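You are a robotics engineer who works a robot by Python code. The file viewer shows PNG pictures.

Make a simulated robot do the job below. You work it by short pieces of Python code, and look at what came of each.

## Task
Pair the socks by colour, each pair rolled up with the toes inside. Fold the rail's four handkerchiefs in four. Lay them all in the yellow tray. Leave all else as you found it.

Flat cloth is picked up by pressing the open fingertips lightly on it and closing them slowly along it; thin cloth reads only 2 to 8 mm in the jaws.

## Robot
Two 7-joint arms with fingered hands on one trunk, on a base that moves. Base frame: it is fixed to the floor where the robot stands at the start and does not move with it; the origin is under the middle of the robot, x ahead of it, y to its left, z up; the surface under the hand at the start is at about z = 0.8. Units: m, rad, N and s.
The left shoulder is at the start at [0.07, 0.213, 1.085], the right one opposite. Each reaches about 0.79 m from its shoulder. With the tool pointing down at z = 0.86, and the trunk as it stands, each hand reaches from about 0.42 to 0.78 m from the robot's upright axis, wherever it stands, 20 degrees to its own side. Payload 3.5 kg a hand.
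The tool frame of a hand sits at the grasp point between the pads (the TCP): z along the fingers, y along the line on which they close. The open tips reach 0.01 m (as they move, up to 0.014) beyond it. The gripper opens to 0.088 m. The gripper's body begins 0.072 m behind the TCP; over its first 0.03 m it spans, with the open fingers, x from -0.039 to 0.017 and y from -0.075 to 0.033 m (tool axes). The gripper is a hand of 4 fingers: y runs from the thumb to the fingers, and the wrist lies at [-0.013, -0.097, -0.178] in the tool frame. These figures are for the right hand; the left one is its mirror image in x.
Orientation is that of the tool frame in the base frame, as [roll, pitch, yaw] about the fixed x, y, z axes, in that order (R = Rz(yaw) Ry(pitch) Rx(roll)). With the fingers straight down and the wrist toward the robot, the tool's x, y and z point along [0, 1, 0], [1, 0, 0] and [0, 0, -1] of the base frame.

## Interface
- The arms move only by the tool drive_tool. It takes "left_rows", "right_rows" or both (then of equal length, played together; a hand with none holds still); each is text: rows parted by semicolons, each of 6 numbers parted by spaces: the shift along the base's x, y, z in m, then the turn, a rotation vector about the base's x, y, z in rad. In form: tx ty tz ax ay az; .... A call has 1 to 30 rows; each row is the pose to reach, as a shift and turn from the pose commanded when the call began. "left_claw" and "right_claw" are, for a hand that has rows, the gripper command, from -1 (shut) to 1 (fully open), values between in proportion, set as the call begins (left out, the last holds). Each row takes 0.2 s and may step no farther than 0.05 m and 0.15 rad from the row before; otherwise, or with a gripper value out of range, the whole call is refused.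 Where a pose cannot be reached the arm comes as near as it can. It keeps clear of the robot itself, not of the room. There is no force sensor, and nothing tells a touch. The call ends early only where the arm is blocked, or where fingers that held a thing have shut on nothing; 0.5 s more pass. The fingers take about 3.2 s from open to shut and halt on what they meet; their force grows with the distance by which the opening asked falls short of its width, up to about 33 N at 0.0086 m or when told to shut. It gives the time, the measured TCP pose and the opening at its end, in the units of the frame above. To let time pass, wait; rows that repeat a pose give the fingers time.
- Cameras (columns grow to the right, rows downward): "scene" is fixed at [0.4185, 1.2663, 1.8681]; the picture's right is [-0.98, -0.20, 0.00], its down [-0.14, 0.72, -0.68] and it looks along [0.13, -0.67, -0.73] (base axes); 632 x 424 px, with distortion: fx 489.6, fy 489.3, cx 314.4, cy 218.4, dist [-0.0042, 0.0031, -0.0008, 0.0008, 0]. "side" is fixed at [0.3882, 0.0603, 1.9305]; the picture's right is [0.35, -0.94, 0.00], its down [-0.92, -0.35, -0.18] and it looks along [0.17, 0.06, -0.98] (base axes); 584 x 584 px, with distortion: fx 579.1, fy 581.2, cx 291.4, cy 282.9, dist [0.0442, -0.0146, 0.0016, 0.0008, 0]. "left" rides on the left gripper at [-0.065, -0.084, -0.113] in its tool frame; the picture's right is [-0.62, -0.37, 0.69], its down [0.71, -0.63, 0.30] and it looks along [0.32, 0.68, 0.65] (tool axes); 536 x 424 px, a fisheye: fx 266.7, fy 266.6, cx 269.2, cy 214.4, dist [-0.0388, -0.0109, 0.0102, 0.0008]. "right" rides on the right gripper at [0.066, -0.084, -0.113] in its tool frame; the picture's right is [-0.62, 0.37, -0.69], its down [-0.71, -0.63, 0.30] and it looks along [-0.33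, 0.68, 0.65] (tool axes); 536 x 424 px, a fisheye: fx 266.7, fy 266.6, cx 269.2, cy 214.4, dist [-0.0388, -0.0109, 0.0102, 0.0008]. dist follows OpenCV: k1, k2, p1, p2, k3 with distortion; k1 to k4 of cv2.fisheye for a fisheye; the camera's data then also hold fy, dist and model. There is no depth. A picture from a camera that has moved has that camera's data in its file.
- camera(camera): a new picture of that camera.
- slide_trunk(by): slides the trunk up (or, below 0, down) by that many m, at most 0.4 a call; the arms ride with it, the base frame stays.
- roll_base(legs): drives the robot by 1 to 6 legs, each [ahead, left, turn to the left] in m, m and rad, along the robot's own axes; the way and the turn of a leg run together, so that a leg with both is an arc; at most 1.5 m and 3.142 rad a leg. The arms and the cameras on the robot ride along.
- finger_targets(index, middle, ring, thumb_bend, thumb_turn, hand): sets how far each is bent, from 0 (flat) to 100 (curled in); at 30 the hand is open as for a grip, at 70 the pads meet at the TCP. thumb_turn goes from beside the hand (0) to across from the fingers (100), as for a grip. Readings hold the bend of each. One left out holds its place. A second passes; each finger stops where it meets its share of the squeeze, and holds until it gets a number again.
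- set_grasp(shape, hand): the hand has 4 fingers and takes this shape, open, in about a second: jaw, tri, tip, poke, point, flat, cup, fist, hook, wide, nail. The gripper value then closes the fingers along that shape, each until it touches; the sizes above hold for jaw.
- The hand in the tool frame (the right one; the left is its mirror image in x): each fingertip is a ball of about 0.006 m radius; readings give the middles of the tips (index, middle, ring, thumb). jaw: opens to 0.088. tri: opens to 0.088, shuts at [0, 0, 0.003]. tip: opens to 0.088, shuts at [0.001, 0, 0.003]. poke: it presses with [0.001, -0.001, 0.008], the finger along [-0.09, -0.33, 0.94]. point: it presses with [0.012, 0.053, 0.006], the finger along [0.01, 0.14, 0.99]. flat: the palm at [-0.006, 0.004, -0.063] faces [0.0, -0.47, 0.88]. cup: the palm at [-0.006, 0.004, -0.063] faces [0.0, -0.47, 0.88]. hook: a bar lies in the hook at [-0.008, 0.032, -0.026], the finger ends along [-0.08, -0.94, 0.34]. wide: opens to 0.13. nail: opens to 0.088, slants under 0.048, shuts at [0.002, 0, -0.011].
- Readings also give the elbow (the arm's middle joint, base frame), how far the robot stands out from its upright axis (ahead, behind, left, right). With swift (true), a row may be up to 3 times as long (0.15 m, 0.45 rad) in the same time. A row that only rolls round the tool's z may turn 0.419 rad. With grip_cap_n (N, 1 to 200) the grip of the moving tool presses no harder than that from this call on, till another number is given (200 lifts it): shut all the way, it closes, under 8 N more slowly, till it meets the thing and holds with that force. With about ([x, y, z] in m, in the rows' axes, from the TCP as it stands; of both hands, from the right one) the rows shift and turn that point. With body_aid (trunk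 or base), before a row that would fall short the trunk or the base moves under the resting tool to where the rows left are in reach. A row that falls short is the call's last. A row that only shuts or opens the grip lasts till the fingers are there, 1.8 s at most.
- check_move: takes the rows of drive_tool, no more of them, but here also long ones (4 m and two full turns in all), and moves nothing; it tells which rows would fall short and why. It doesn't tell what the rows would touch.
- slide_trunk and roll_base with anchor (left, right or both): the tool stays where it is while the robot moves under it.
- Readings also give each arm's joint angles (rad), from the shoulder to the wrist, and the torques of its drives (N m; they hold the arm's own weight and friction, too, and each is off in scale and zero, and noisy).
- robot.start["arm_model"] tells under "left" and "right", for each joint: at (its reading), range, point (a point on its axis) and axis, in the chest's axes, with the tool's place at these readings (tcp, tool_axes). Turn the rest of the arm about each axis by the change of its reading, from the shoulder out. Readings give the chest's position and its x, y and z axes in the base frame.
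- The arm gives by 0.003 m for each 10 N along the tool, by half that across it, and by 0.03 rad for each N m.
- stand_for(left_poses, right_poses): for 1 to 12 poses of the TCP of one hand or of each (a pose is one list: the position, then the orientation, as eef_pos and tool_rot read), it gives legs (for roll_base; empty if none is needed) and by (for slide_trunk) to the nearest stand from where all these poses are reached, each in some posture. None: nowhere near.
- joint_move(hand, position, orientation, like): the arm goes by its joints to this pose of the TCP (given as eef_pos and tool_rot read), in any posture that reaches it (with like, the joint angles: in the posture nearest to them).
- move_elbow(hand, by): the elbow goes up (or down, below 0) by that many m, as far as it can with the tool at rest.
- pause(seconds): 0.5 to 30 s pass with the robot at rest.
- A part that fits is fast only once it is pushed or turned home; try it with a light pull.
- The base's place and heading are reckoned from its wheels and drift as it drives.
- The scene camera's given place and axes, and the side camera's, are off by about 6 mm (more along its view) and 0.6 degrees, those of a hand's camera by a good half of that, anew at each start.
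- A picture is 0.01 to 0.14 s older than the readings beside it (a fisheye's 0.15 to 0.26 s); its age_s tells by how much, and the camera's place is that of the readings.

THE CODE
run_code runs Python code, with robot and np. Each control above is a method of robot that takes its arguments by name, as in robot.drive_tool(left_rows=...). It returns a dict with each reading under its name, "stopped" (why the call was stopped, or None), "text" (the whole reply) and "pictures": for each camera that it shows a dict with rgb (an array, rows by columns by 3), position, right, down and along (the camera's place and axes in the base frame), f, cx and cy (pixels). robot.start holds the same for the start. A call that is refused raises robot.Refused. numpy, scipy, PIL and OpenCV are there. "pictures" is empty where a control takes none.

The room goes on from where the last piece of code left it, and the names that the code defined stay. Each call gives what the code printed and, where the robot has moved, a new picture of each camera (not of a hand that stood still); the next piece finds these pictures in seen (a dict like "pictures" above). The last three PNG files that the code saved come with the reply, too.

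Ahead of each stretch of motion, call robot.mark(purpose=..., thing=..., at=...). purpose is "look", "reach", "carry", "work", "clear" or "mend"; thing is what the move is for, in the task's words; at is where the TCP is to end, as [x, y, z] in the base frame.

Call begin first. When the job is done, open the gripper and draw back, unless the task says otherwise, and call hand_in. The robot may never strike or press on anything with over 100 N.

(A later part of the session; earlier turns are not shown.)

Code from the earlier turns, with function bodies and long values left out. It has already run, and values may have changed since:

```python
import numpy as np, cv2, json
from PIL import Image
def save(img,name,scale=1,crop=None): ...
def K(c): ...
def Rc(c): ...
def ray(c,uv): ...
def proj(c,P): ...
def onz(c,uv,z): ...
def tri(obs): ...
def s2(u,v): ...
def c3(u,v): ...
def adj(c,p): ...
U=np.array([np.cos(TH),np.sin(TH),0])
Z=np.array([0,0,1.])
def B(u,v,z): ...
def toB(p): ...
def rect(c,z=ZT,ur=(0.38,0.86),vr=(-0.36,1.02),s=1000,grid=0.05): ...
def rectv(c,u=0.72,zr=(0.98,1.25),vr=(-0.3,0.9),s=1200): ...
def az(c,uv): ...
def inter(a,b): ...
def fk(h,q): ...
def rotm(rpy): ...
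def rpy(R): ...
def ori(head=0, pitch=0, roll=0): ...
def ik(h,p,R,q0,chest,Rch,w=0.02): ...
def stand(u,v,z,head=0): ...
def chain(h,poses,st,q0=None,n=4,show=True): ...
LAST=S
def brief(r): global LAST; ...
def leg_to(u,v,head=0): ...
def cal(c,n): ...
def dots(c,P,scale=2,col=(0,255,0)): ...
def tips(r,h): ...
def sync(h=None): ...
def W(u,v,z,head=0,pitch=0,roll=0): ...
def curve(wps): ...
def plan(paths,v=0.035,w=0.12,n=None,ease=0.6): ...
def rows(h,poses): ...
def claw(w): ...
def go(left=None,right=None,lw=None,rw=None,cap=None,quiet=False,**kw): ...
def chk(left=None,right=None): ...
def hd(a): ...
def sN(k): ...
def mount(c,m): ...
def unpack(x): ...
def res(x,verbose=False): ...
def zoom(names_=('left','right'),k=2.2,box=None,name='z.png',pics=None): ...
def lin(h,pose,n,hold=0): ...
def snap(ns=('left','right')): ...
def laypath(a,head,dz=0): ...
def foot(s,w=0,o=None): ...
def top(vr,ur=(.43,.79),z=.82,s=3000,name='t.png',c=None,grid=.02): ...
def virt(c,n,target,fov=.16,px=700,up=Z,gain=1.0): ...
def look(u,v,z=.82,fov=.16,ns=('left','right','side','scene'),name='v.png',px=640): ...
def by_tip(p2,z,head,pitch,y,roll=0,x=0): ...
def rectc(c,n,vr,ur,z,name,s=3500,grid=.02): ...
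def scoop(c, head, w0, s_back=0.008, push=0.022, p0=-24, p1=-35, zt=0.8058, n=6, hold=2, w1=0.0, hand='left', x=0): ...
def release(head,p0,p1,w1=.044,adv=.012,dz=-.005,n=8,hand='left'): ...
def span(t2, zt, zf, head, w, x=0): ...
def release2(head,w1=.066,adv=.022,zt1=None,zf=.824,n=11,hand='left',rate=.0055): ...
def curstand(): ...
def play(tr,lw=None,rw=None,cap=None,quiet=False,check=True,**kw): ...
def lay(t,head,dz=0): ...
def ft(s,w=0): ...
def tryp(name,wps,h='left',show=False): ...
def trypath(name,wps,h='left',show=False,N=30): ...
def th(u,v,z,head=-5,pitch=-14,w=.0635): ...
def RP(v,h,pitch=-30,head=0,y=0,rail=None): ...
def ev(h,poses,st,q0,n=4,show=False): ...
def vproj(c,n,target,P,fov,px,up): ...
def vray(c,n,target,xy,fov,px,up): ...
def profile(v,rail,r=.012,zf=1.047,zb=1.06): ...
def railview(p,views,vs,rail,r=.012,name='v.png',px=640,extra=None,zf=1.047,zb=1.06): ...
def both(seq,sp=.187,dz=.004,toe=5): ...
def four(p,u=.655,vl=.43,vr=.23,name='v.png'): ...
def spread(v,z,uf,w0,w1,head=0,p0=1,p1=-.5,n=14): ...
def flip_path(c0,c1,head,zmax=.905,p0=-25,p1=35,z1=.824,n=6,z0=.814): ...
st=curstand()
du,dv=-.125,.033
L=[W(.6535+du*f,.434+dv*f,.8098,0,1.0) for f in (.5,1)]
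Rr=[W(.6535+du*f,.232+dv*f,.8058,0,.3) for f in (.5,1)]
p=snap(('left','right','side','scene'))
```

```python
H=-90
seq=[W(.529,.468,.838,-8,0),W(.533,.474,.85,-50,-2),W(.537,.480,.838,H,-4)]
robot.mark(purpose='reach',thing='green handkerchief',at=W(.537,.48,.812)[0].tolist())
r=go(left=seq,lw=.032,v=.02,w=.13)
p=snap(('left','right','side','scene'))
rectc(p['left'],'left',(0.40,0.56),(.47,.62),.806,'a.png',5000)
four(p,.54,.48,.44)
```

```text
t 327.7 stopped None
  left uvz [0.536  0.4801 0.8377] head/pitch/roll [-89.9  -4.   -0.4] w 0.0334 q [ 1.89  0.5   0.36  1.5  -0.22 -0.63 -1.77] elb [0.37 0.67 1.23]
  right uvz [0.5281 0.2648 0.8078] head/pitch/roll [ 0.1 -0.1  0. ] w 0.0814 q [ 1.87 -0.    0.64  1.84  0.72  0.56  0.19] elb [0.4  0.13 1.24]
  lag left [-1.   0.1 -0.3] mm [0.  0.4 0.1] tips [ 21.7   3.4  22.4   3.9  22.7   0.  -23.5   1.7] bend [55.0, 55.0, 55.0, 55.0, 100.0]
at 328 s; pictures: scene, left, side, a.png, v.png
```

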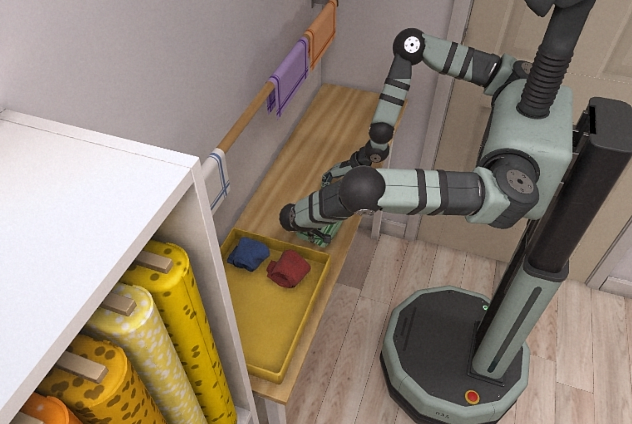

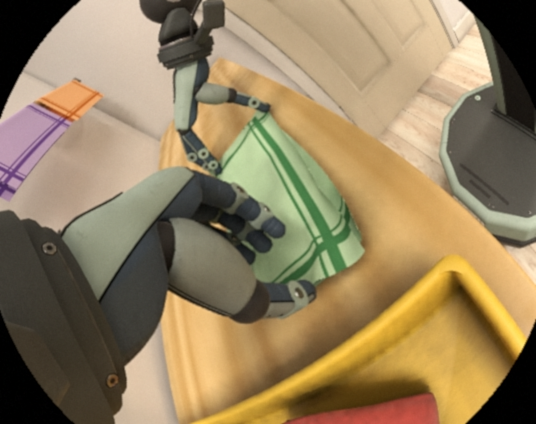

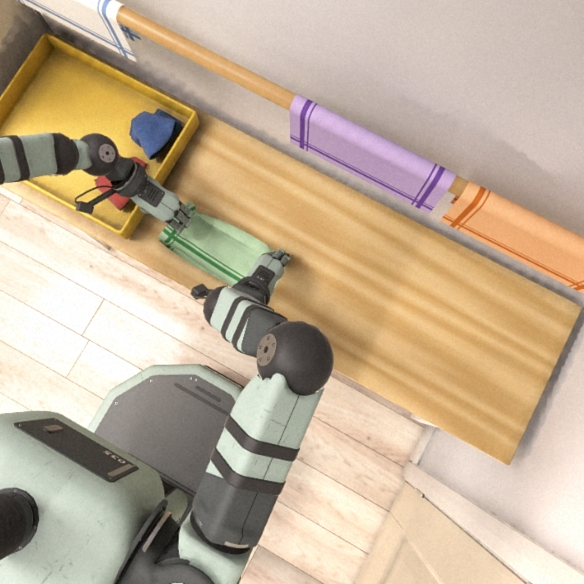

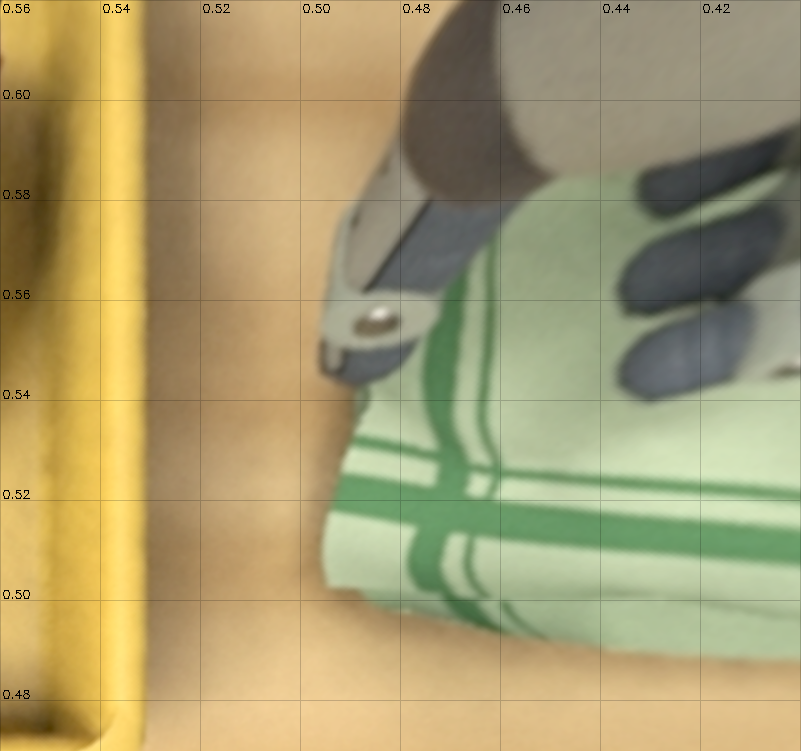

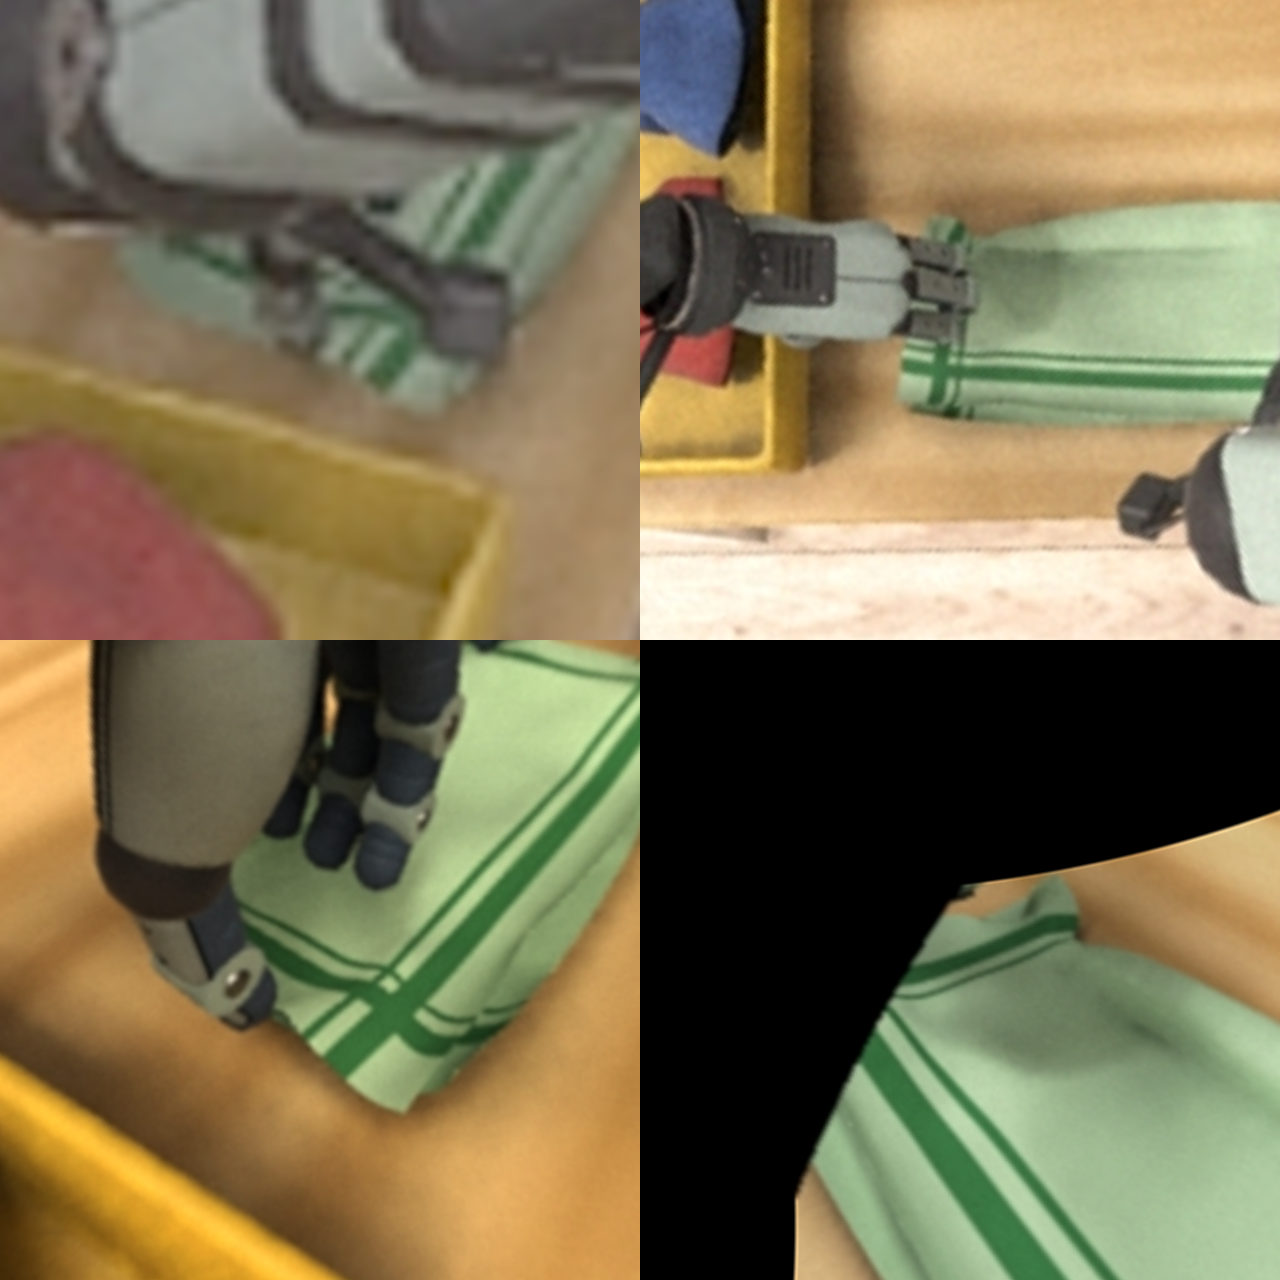

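```python
a,tr=scoop((0.538,0.494),H,.033,s_back=.012,push=.031,p0=-2,p1=-15,zt=.8068,n=6)
r=go(left=[a],v=.01)
r=play({'left':tr},lw=0)
p=snap(('left','right','side','scene'))
four(p,.54,.48,.44)
```

```text
t 331.1 stopped None
  left uvz [0.5375 0.4823 0.8114] head/pitch/roll [-89.8  -2.4  -0.2] w 0.0334 q [ 1.82  0.47  0.36  1.44 -0.22 -0.6  -1.78] elb [0.37 0.66 1.21]
  right uvz [0.5282 0.2648 0.8079] head/pitch/roll [ 0.1 -0.1  0. ] w 0.0814 q [ 1.87 -0.    0.64  1.83  0.72  0.56  0.19] elb [0.4  0.13 1.24]
  lag left [-0.5 -0.8  0.8] mm [-0.4  0.2  0.2] tips [ 21.7   3.4  22.4   3.9  22.7   0.  -23.5   1.7] bend [55.0, 55.0, 55.0, 55.0, 100.0]
t 333.3 stopped None
  left uvz [0.5379 0.4678 0.8136] head/pitch/roll [-90.  -14.8   0.1] w 0.0 q [ 1.69  0.57  0.46  1.36 -0.38 -0.7  -1.78] elb [0.37 0.68 1.18]
  right uvz [0.5282 0.2649 0.8077] head/pitch/roll [ 0.1 -0.   0. ] w 0.0814 q [ 1.87 -0.    0.64  1.83  0.72  0.56  0.19] elb [0.4  0.13 1.24]
  lag left [-0.1  0.2  1.7] mm [ 0.2 -0.1  0. ] tips [ 4.6  4.5  2.7  5.3 -1.2 -0.6 -5.7  3.6] bend [67.0, 70.0, 72.0, 70.0, 100.0]
at 334 s; pictures: scene, left, side, v.png
```

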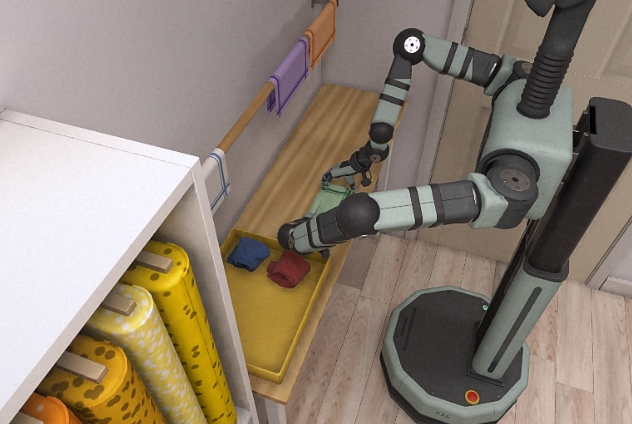

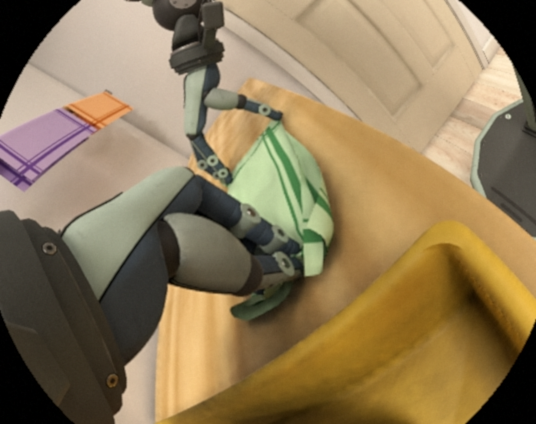

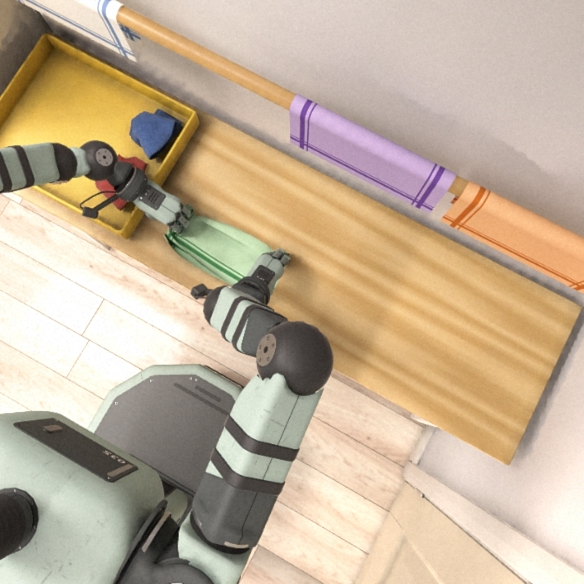

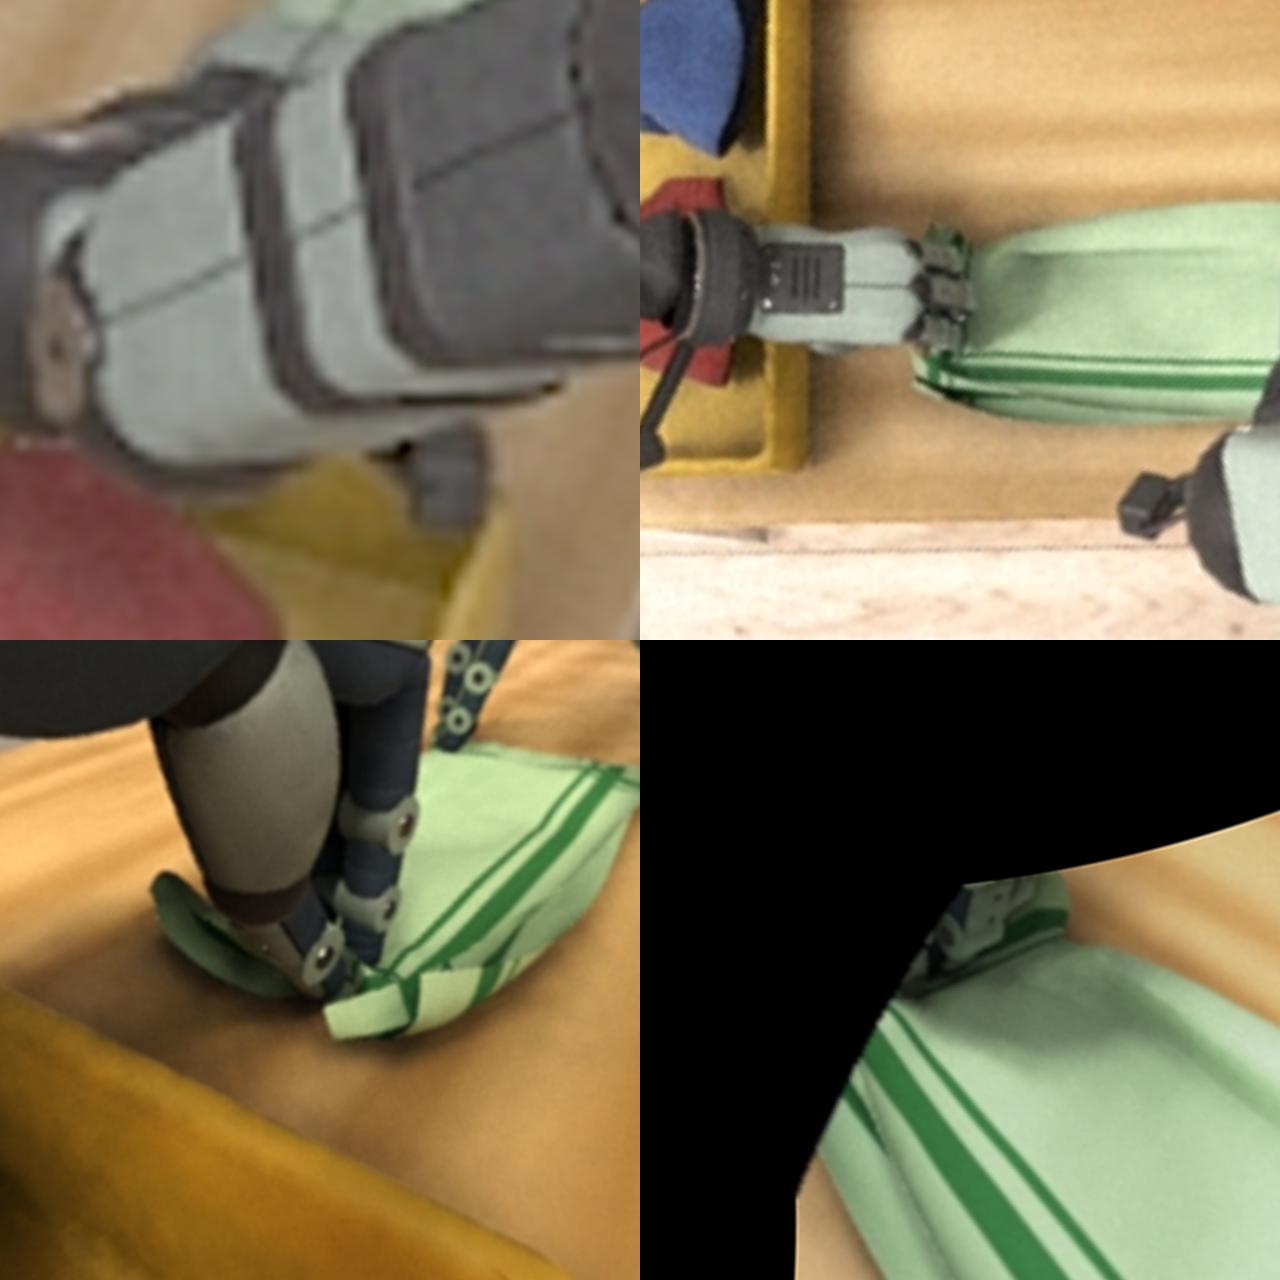

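```python
seq=[W(.538,.462,.84,H,-10),W(.538,.44,.868,H,-3),W(.538,.405,.888,H,4),W(.538,.368,.893,H,10)]
robot.mark(purpose='work',thing='green handkerchief',at=W(.538,.265,.825)[0].tolist())
r=go(left=seq,v=.018)
p=snap(('left','right','side','scene'))
def four2(p,u,v,z=.83,fov=.26,name='v.png'):
    ims=[virt(p['scene'],'scene',B(u,v,z),fov,640,up=Z,gain=1.5),virt(p['side'],'side',B(u,v,z),fov+.05,640,up=U,gain=1.),virt(p['left'],'left',B(u,v,z),fov,640,up=Z,gain=.9),virt(p['right'],'right',B(u,v,z),fov,640,up=Z,gain=.9)]
    Image.fromarray(np.vstack([np.hstack(ims[:2]),np.hstack(ims[2:])])).save(name)
four2(p,.54,.36,.84)
```

```text
t 336.4 stopped None
  left uvz [0.5374 0.3672 0.8929] head/pitch/roll [-90.1   9.8  -0.1] w 0.0 q [ 2.07  0.15  0.5   1.57  0.04 -0.51 -1.48] elb [0.38 0.56 1.29]
  right uvz [0.5282 0.2649 0.808 ] head/pitch/roll [ 0.2 -0.1  0.1] w 0.0814 q [ 1.87 -0.    0.64  1.84  0.72  0.56  0.19] elb [0.4  0.13 1.24]
  lag left [-0.6 -0.8 -0.1] mm [-0.2  0.1 -0.1] tips [-1.3  1.6  1.6  3.9 -1.2 -0.6  4.1 -0.3] bend [71.0, 71.0, 72.0, 70.0, 100.0]
at 337 s; pictures: scene, left, side, v.png
```

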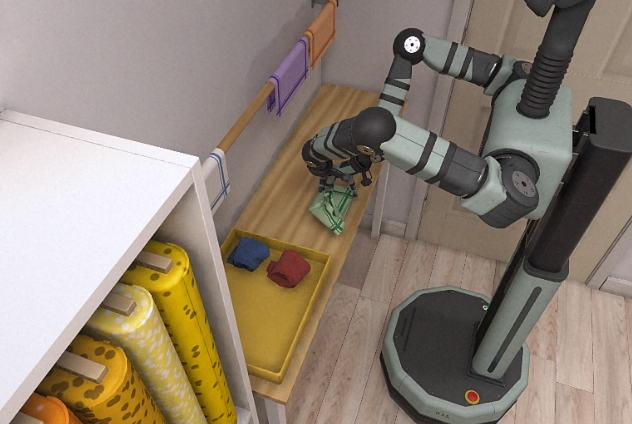

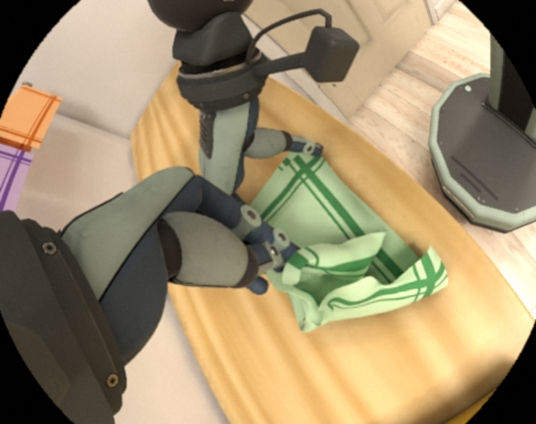

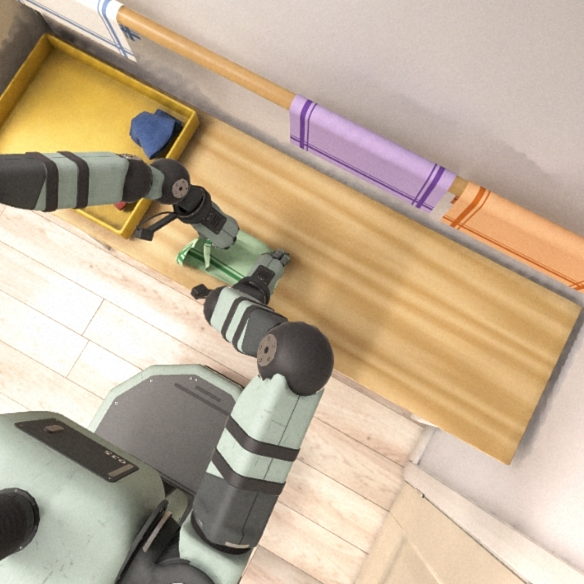

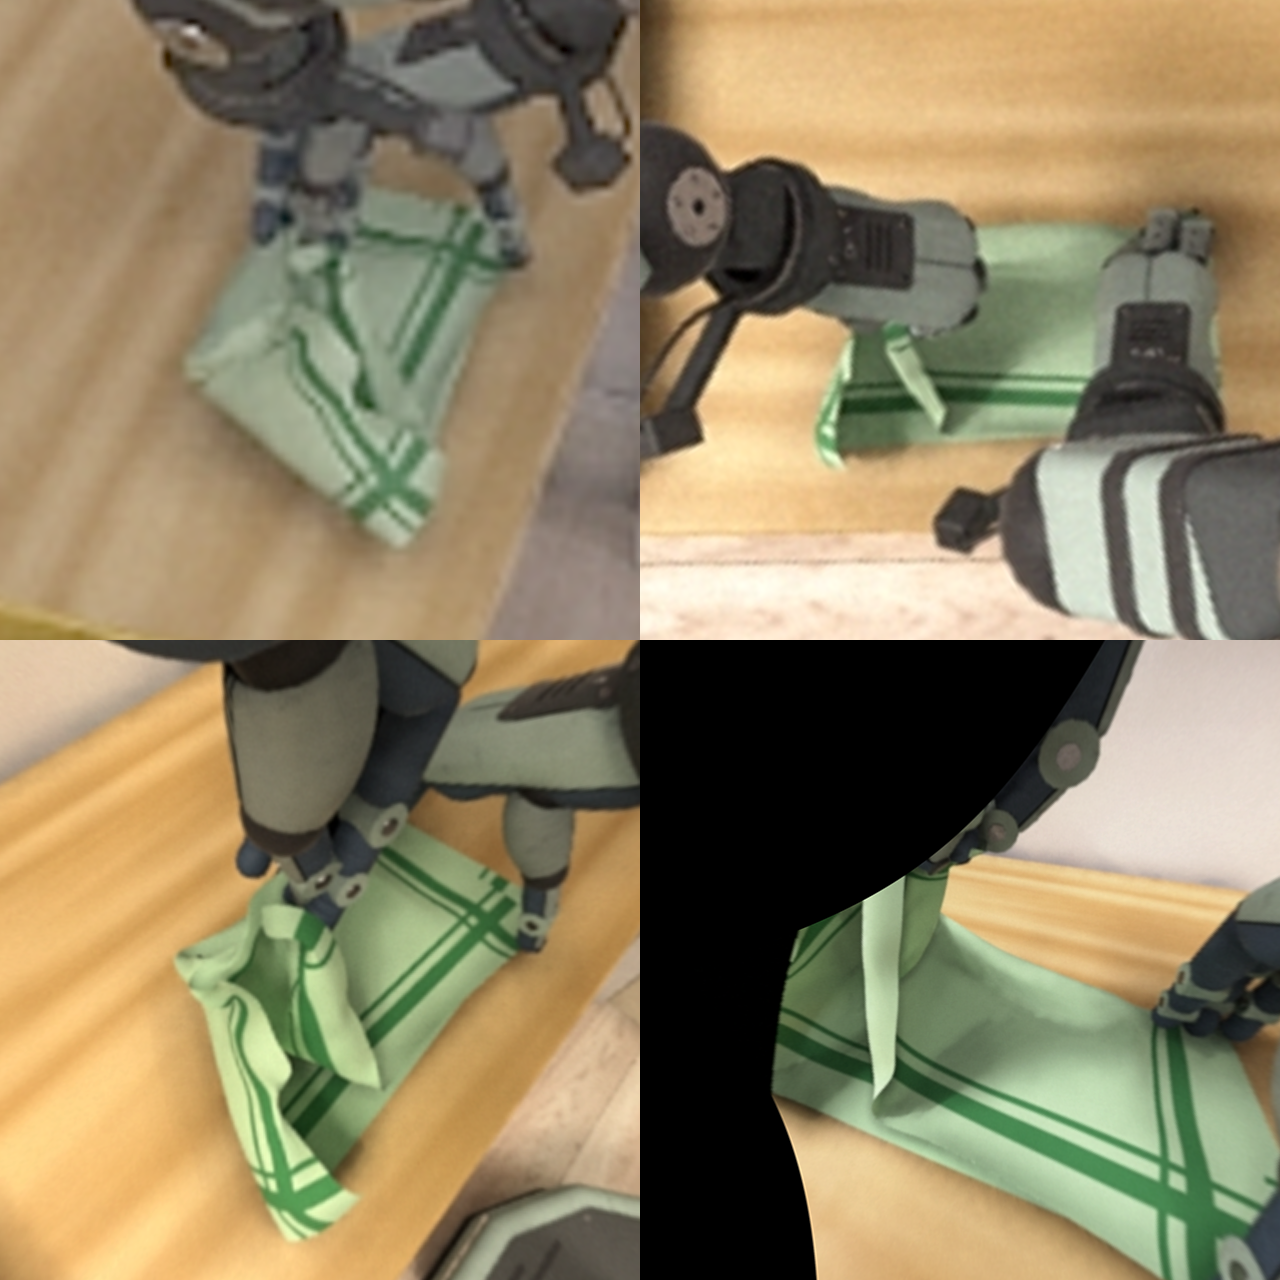

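```python
ims=[virt(p['scene'],'scene',B(.53,.40,.84),.18,800,up=Z,gain=1.3),virt(p['side'],'side',B(.52,.39,.83),.18,800,up=U,gain=.9),virt(p['left'],'left',B(.525,.39,.84),.17,800,up=Z,gain=.7),virt(p['right'],'right',B(.52,.37,.84),.17,800,up=Z,gain=.8)]
Image.fromarray(np.vstack([np.hstack(ims[:2]),np.hstack(ims[2:])])).save('v.png')
print(LAST['left_fingertips'])
```

```text
[[-0.0056, -0.0013, 0.0016], [0.0104, 0.0016, 0.0039], [0.0236, -0.0012, -0.0006], [0.0019, 0.0041, -0.0003]]
at 337 s; pictures: v.png
```

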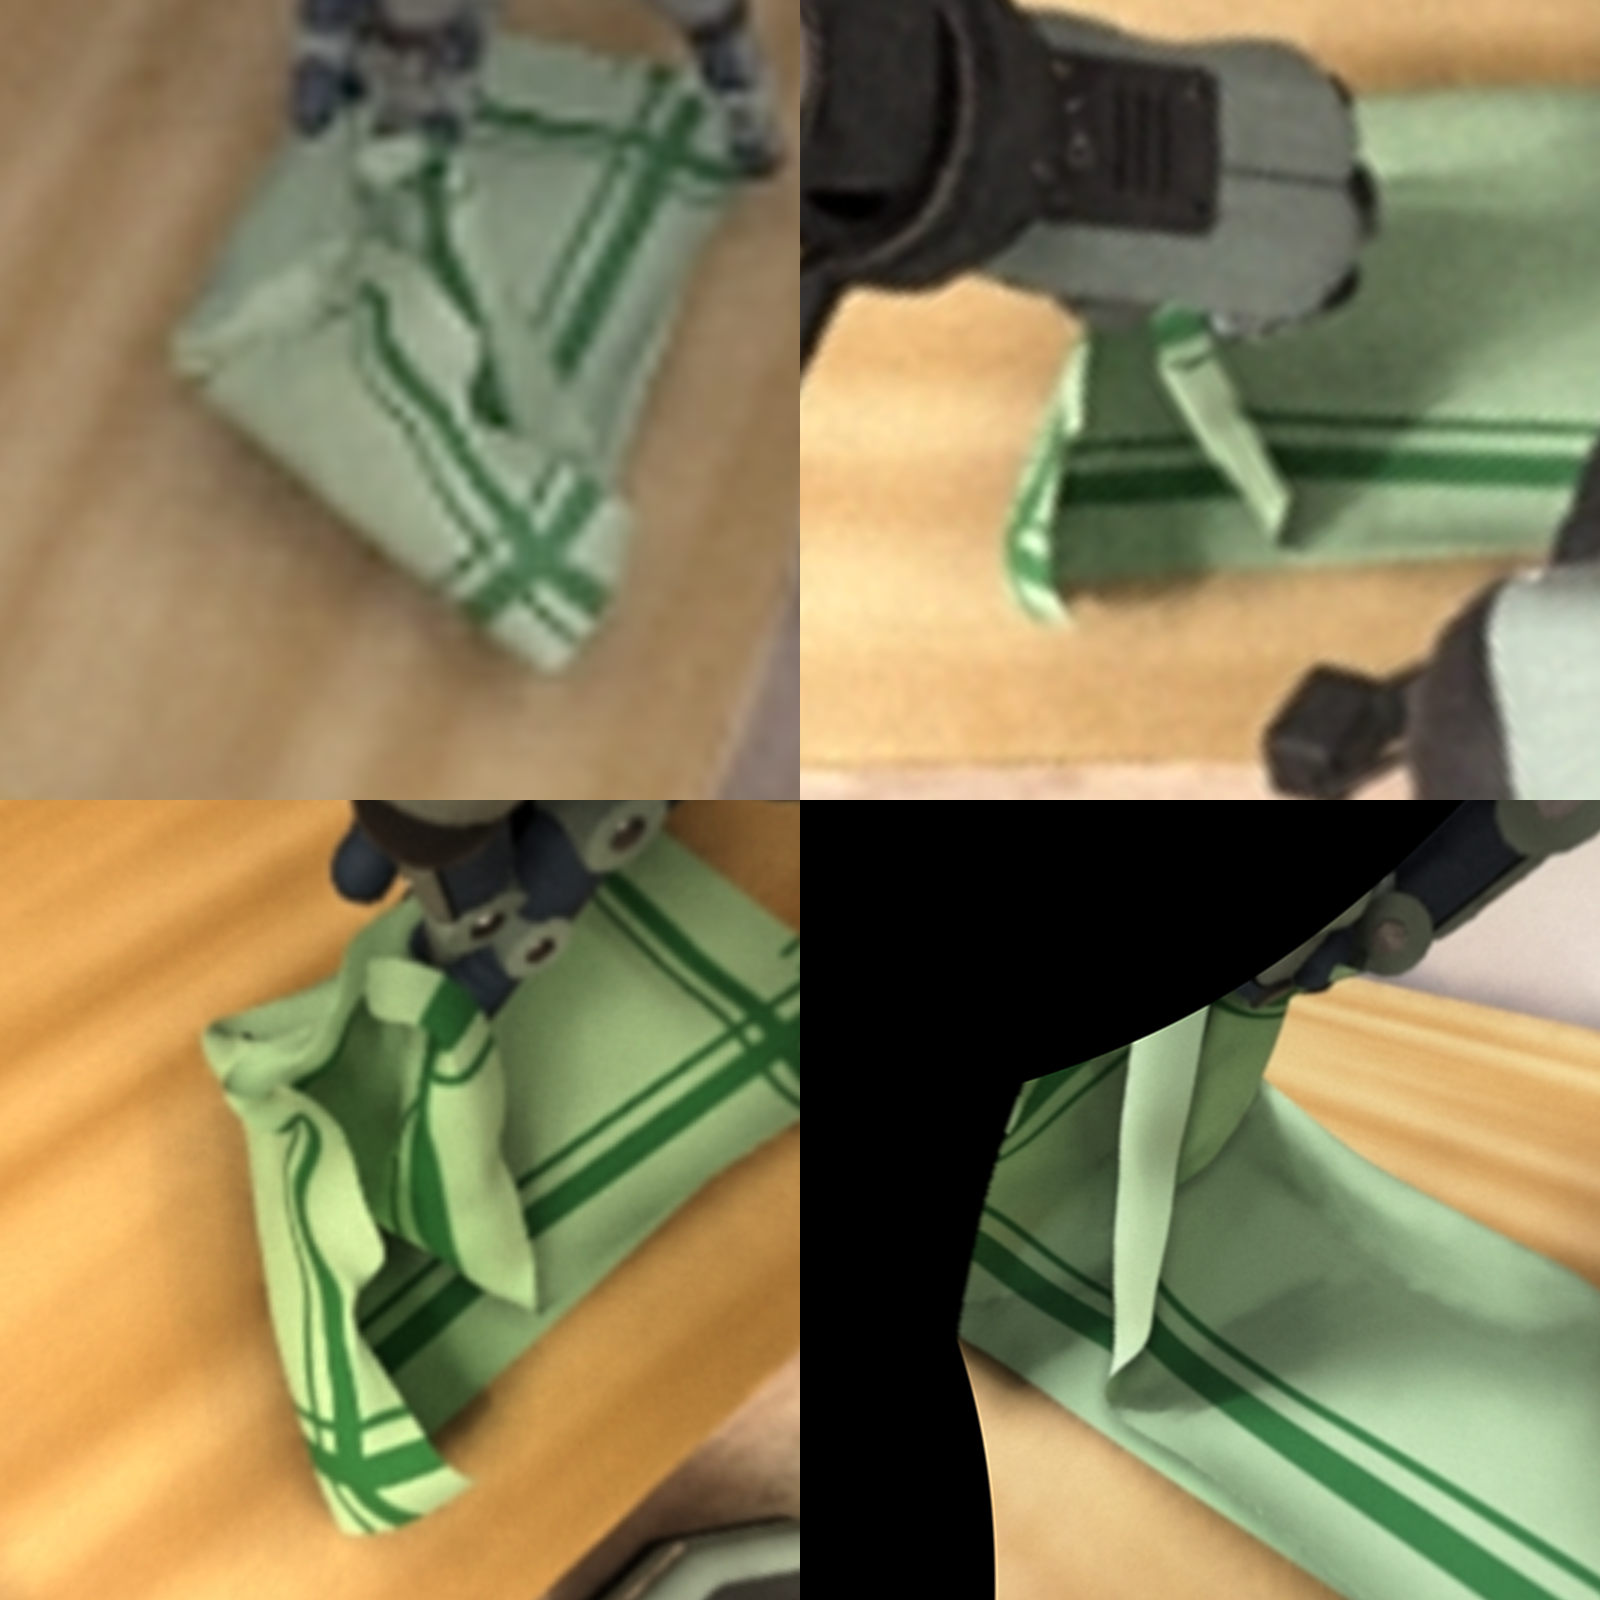

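```python
seq=[W(.53,.405,.882,H,5),W(.52,.44,.858,H,-2),W(.513,.463,.835,H,-8),W(.51,.470,.820,H,-10)]
robot.mark(purpose='mend',thing='green handkerchief',at=seq[-1][0].tolist())
r=go(left=seq,v=.016)
p=snap(('left','right','side','scene'))
four2(p,.53,.44,.82,.18)
```

```text
t 339.8 stopped None
  left uvz [0.5099 0.4694 0.82  ] head/pitch/roll [-90.2 -10.2   0. ] w 0.0 q [ 1.82  0.58  0.39  1.56 -0.28 -0.58 -1.84] elb [0.36 0.69 1.21]
  right uvz [0.5283 0.2649 0.8079] head/pitch/roll [ 0.2 -0.1  0. ] w 0.0814 q [1.86 0.   0.65 1.83 0.73 0.56 0.18] elb [0.4  0.12 1.23]
  lag left [-0.1 -0.6  0. ] mm [-0.2  0.  -0.2] tips [-7.2 -0.1  5.2  4.8 -1.2 -0.6 11.2 -3.1] bend [74.0, 68.0, 72.0, 70.0, 100.0]
at 340 s; pictures: scene, left, side, v.png
```

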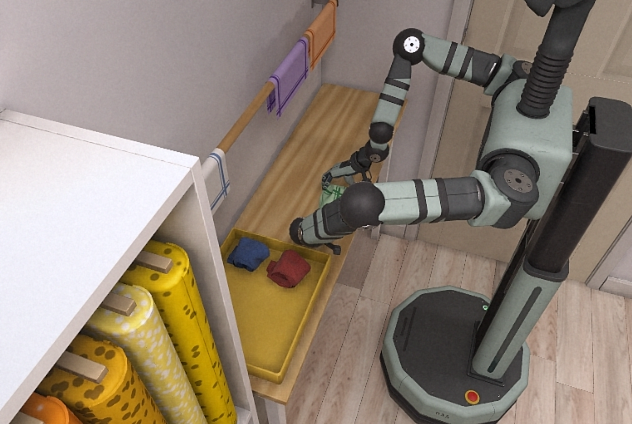

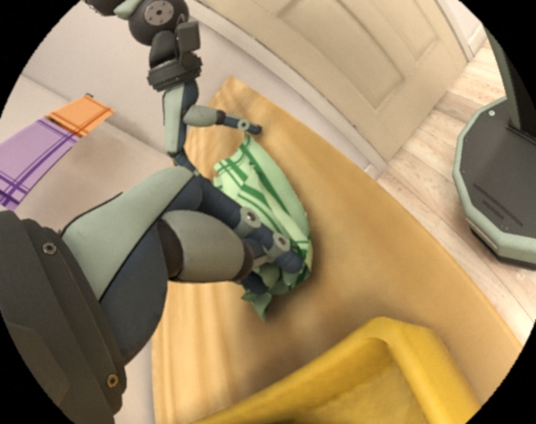

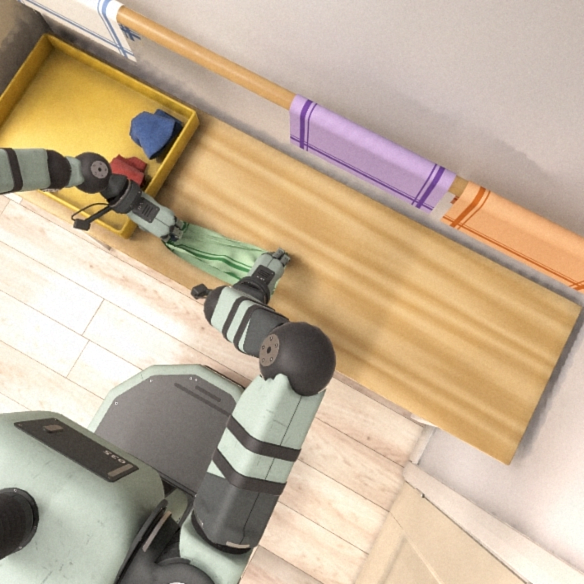

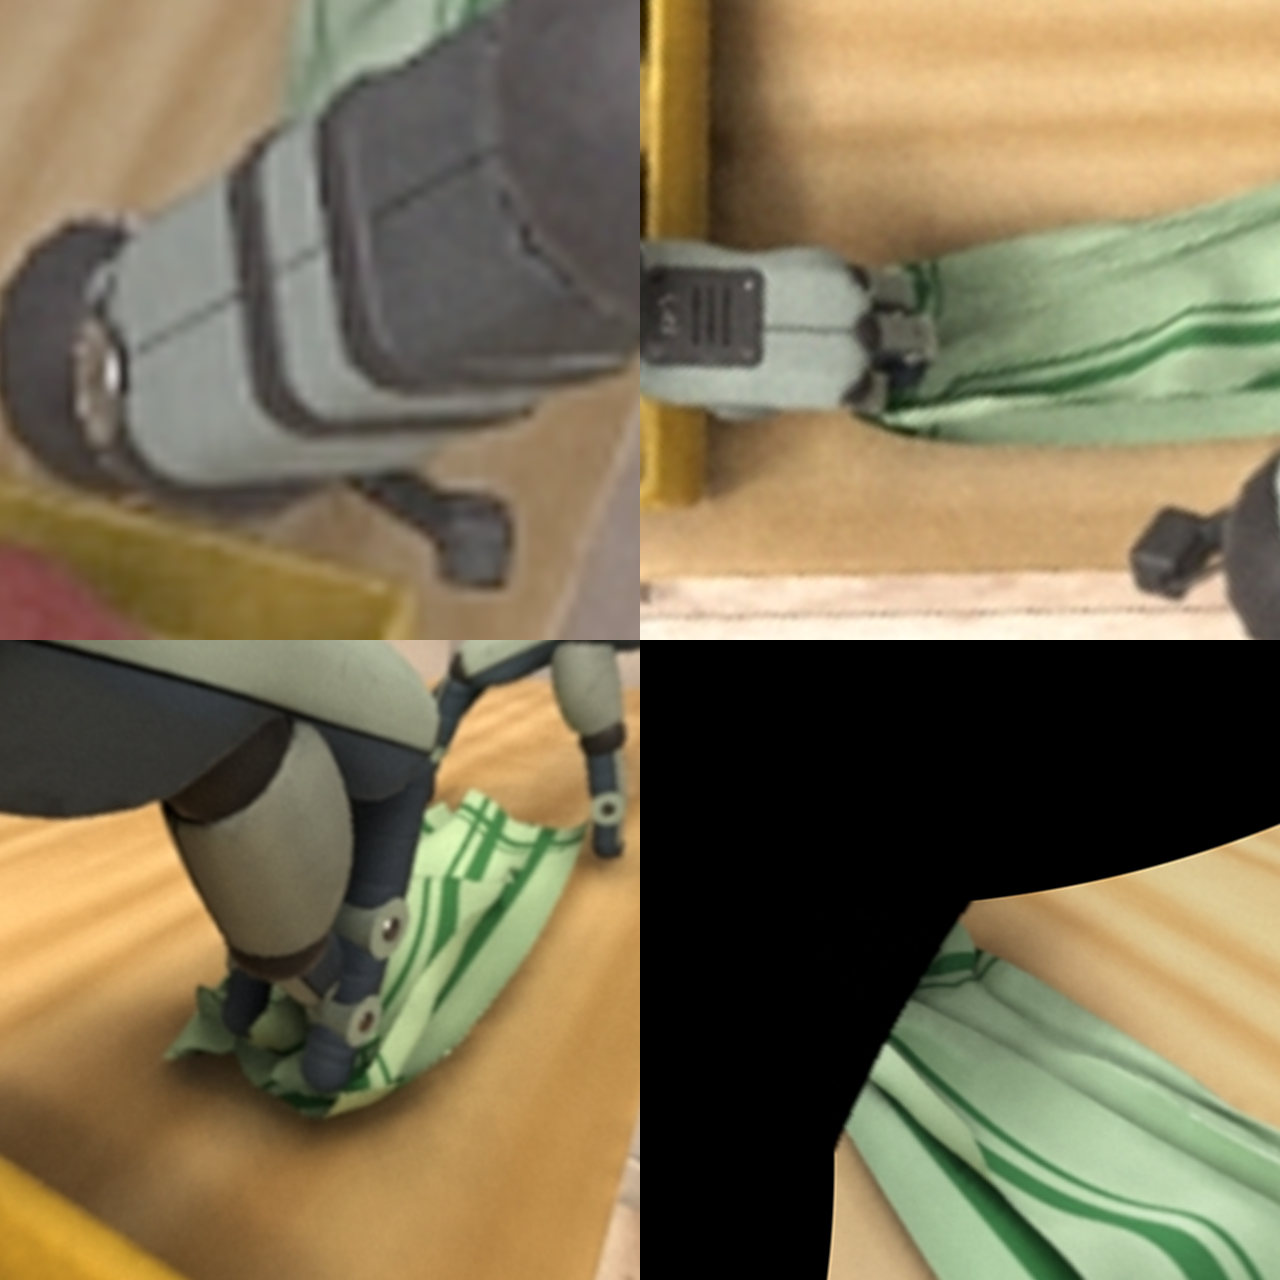

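```python
robot.mark(purpose='mend',thing='green handkerchief',at=W(.52,.48,.87)[0].tolist())
r=play({'left':lin('left',W(.51,.468,.826,H,-6),7,1)},lw=.04,cap=10)
r=go(left=[W(.512,.472,.85,H,-5),W(.53,.50,.885,H+5,-5)],v=.016)
p=snap(('left','right','side','scene'))
four2(p,.53,.40,.82,.24)
im=top((0.20,0.54),ur=(.45,.63),z=.81,s=4500,c=p['side'])
```

```text
t 342.1 stopped None
  left uvz [0.5099 0.4677 0.8262] head/pitch/roll [-90.1  -6.2  -0.2] w 0.0398 q [ 1.88  0.54  0.37  1.6  -0.22 -0.54 -1.82] elb [0.36 0.67 1.22]
  right uvz [0.5283 0.265  0.8079] head/pitch/roll [ 0.2 -0.1  0. ] w 0.0814 q [1.86 0.   0.65 1.83 0.73 0.56 0.18] elb [0.4  0.12 1.23]
  lag left [-0.1 -0.3  0.2] mm [-0.2  0.2 -0.1] tips [ 25.3   4.2  25.8   3.   25.5  -0.3 -27.7   2.3] bend [52.0, 51.0, 52.0, 51.0, 100.0]
t 343.9 stopped None
  left uvz [0.5295 0.5    0.8853] head/pitch/roll [-85.2  -5.3  -0.2] w 0.0398 q [ 2.06  0.61  0.32  1.64 -0.18 -0.61 -1.74] elb [0.34 0.69 1.27]
  right uvz [0.5283 0.265  0.8076] head/pitch/roll [ 0.2 -0.   0. ] w 0.0813 q [1.86 0.   0.65 1.83 0.73 0.56 0.18] elb [0.4  0.12 1.23]
  lag left [-0.5 -0.   0.3] mm [-0.3  0.1 -0.2] tips [ 25.3   4.2  25.8   3.   25.5  -0.3 -27.7   2.3] bend [52.0, 51.0, 52.0, 51.0, 100.0]
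at 344 s; pictures: scene, left, side, v.png, t.png
```

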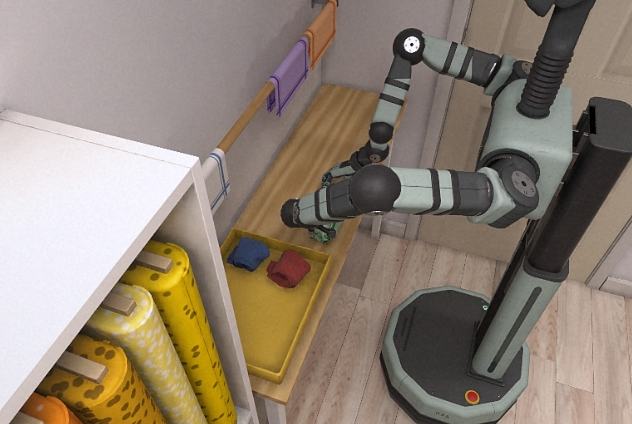

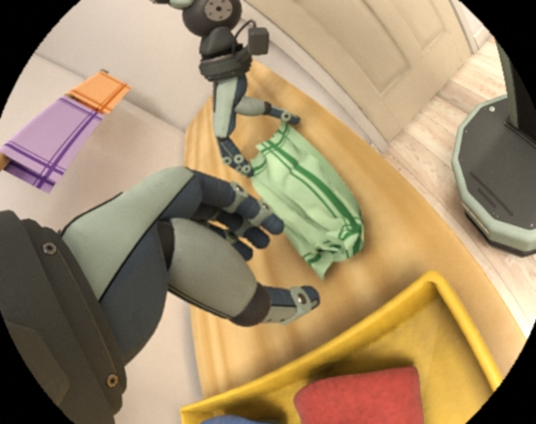

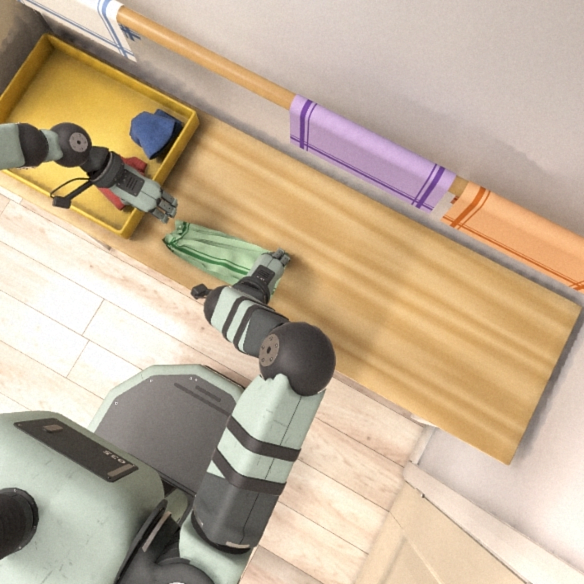

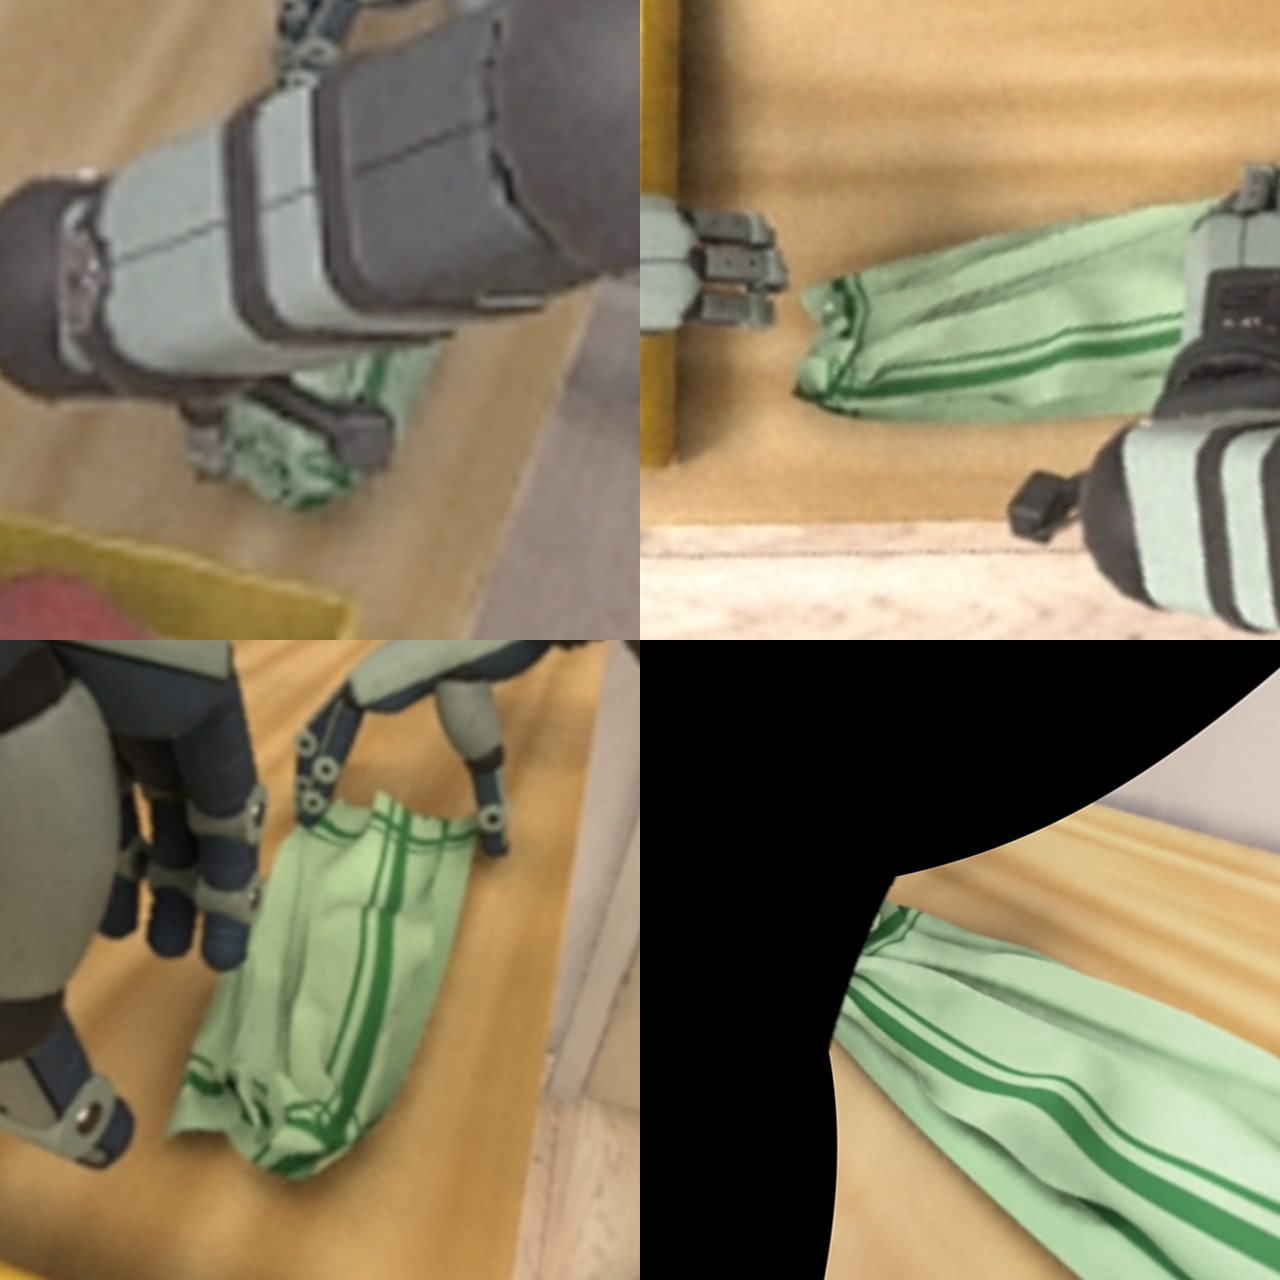

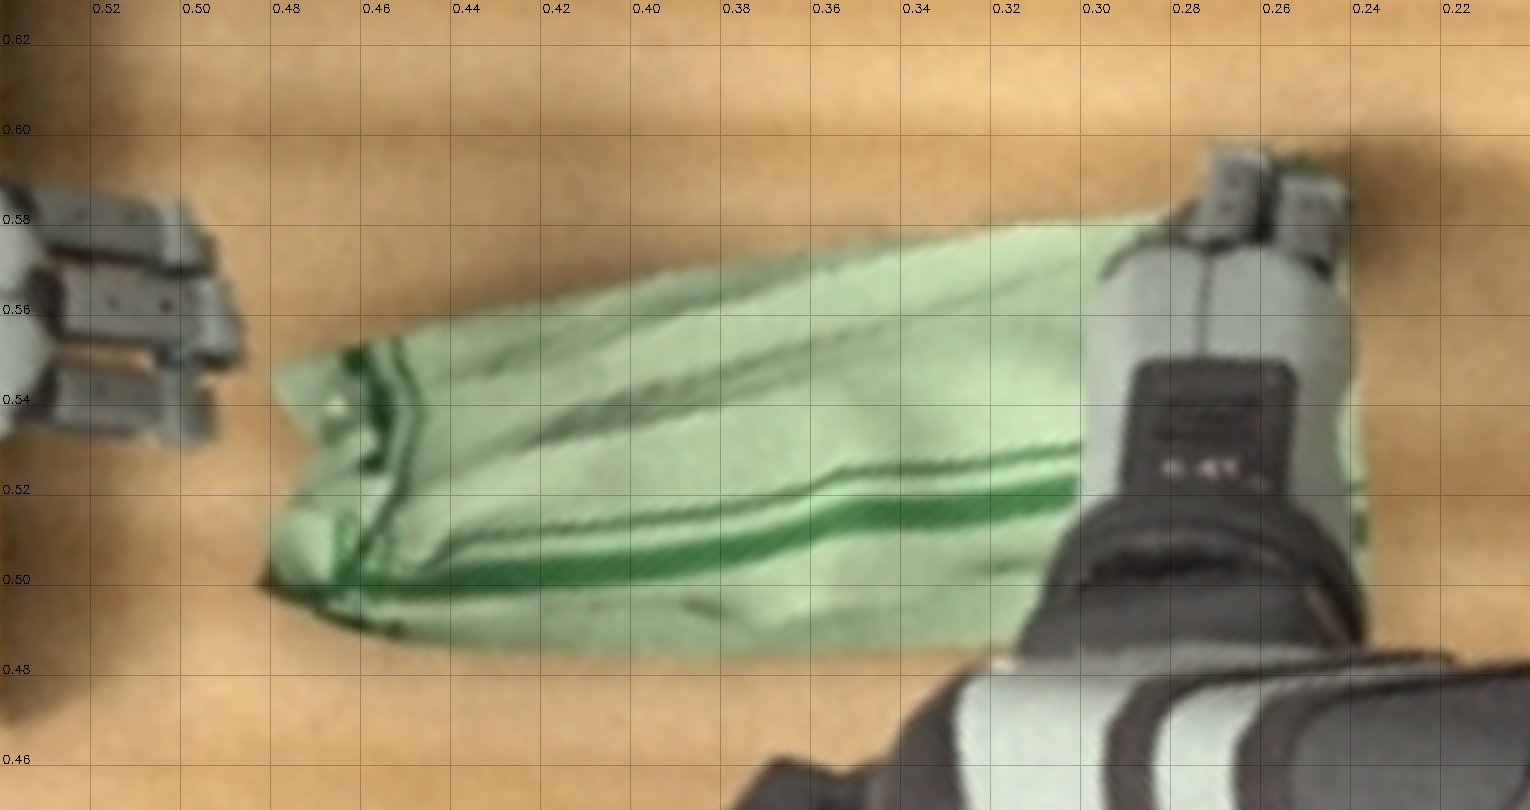

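```python
ims=[virt(p['scene'],'scene',B(.52,.465,.815),.10,800,up=Z,gain=1.3),virt(p['side'],'side',B(.52,.46,.815),.10,800,up=U,gain=.9),virt(p['left'],'left',B(.52,.46,.815),.10,800,up=Z,gain=.6),virt(p['left'],'left',B(.53,.28,.815),.14,800,up=Z,gain=.6)]
Image.fromarray(np.vstack([np.hstack(ims[:2]),np.hstack(ims[2:])])).save('v.png')
```

```text
at 344 s; pictures: v.png
```

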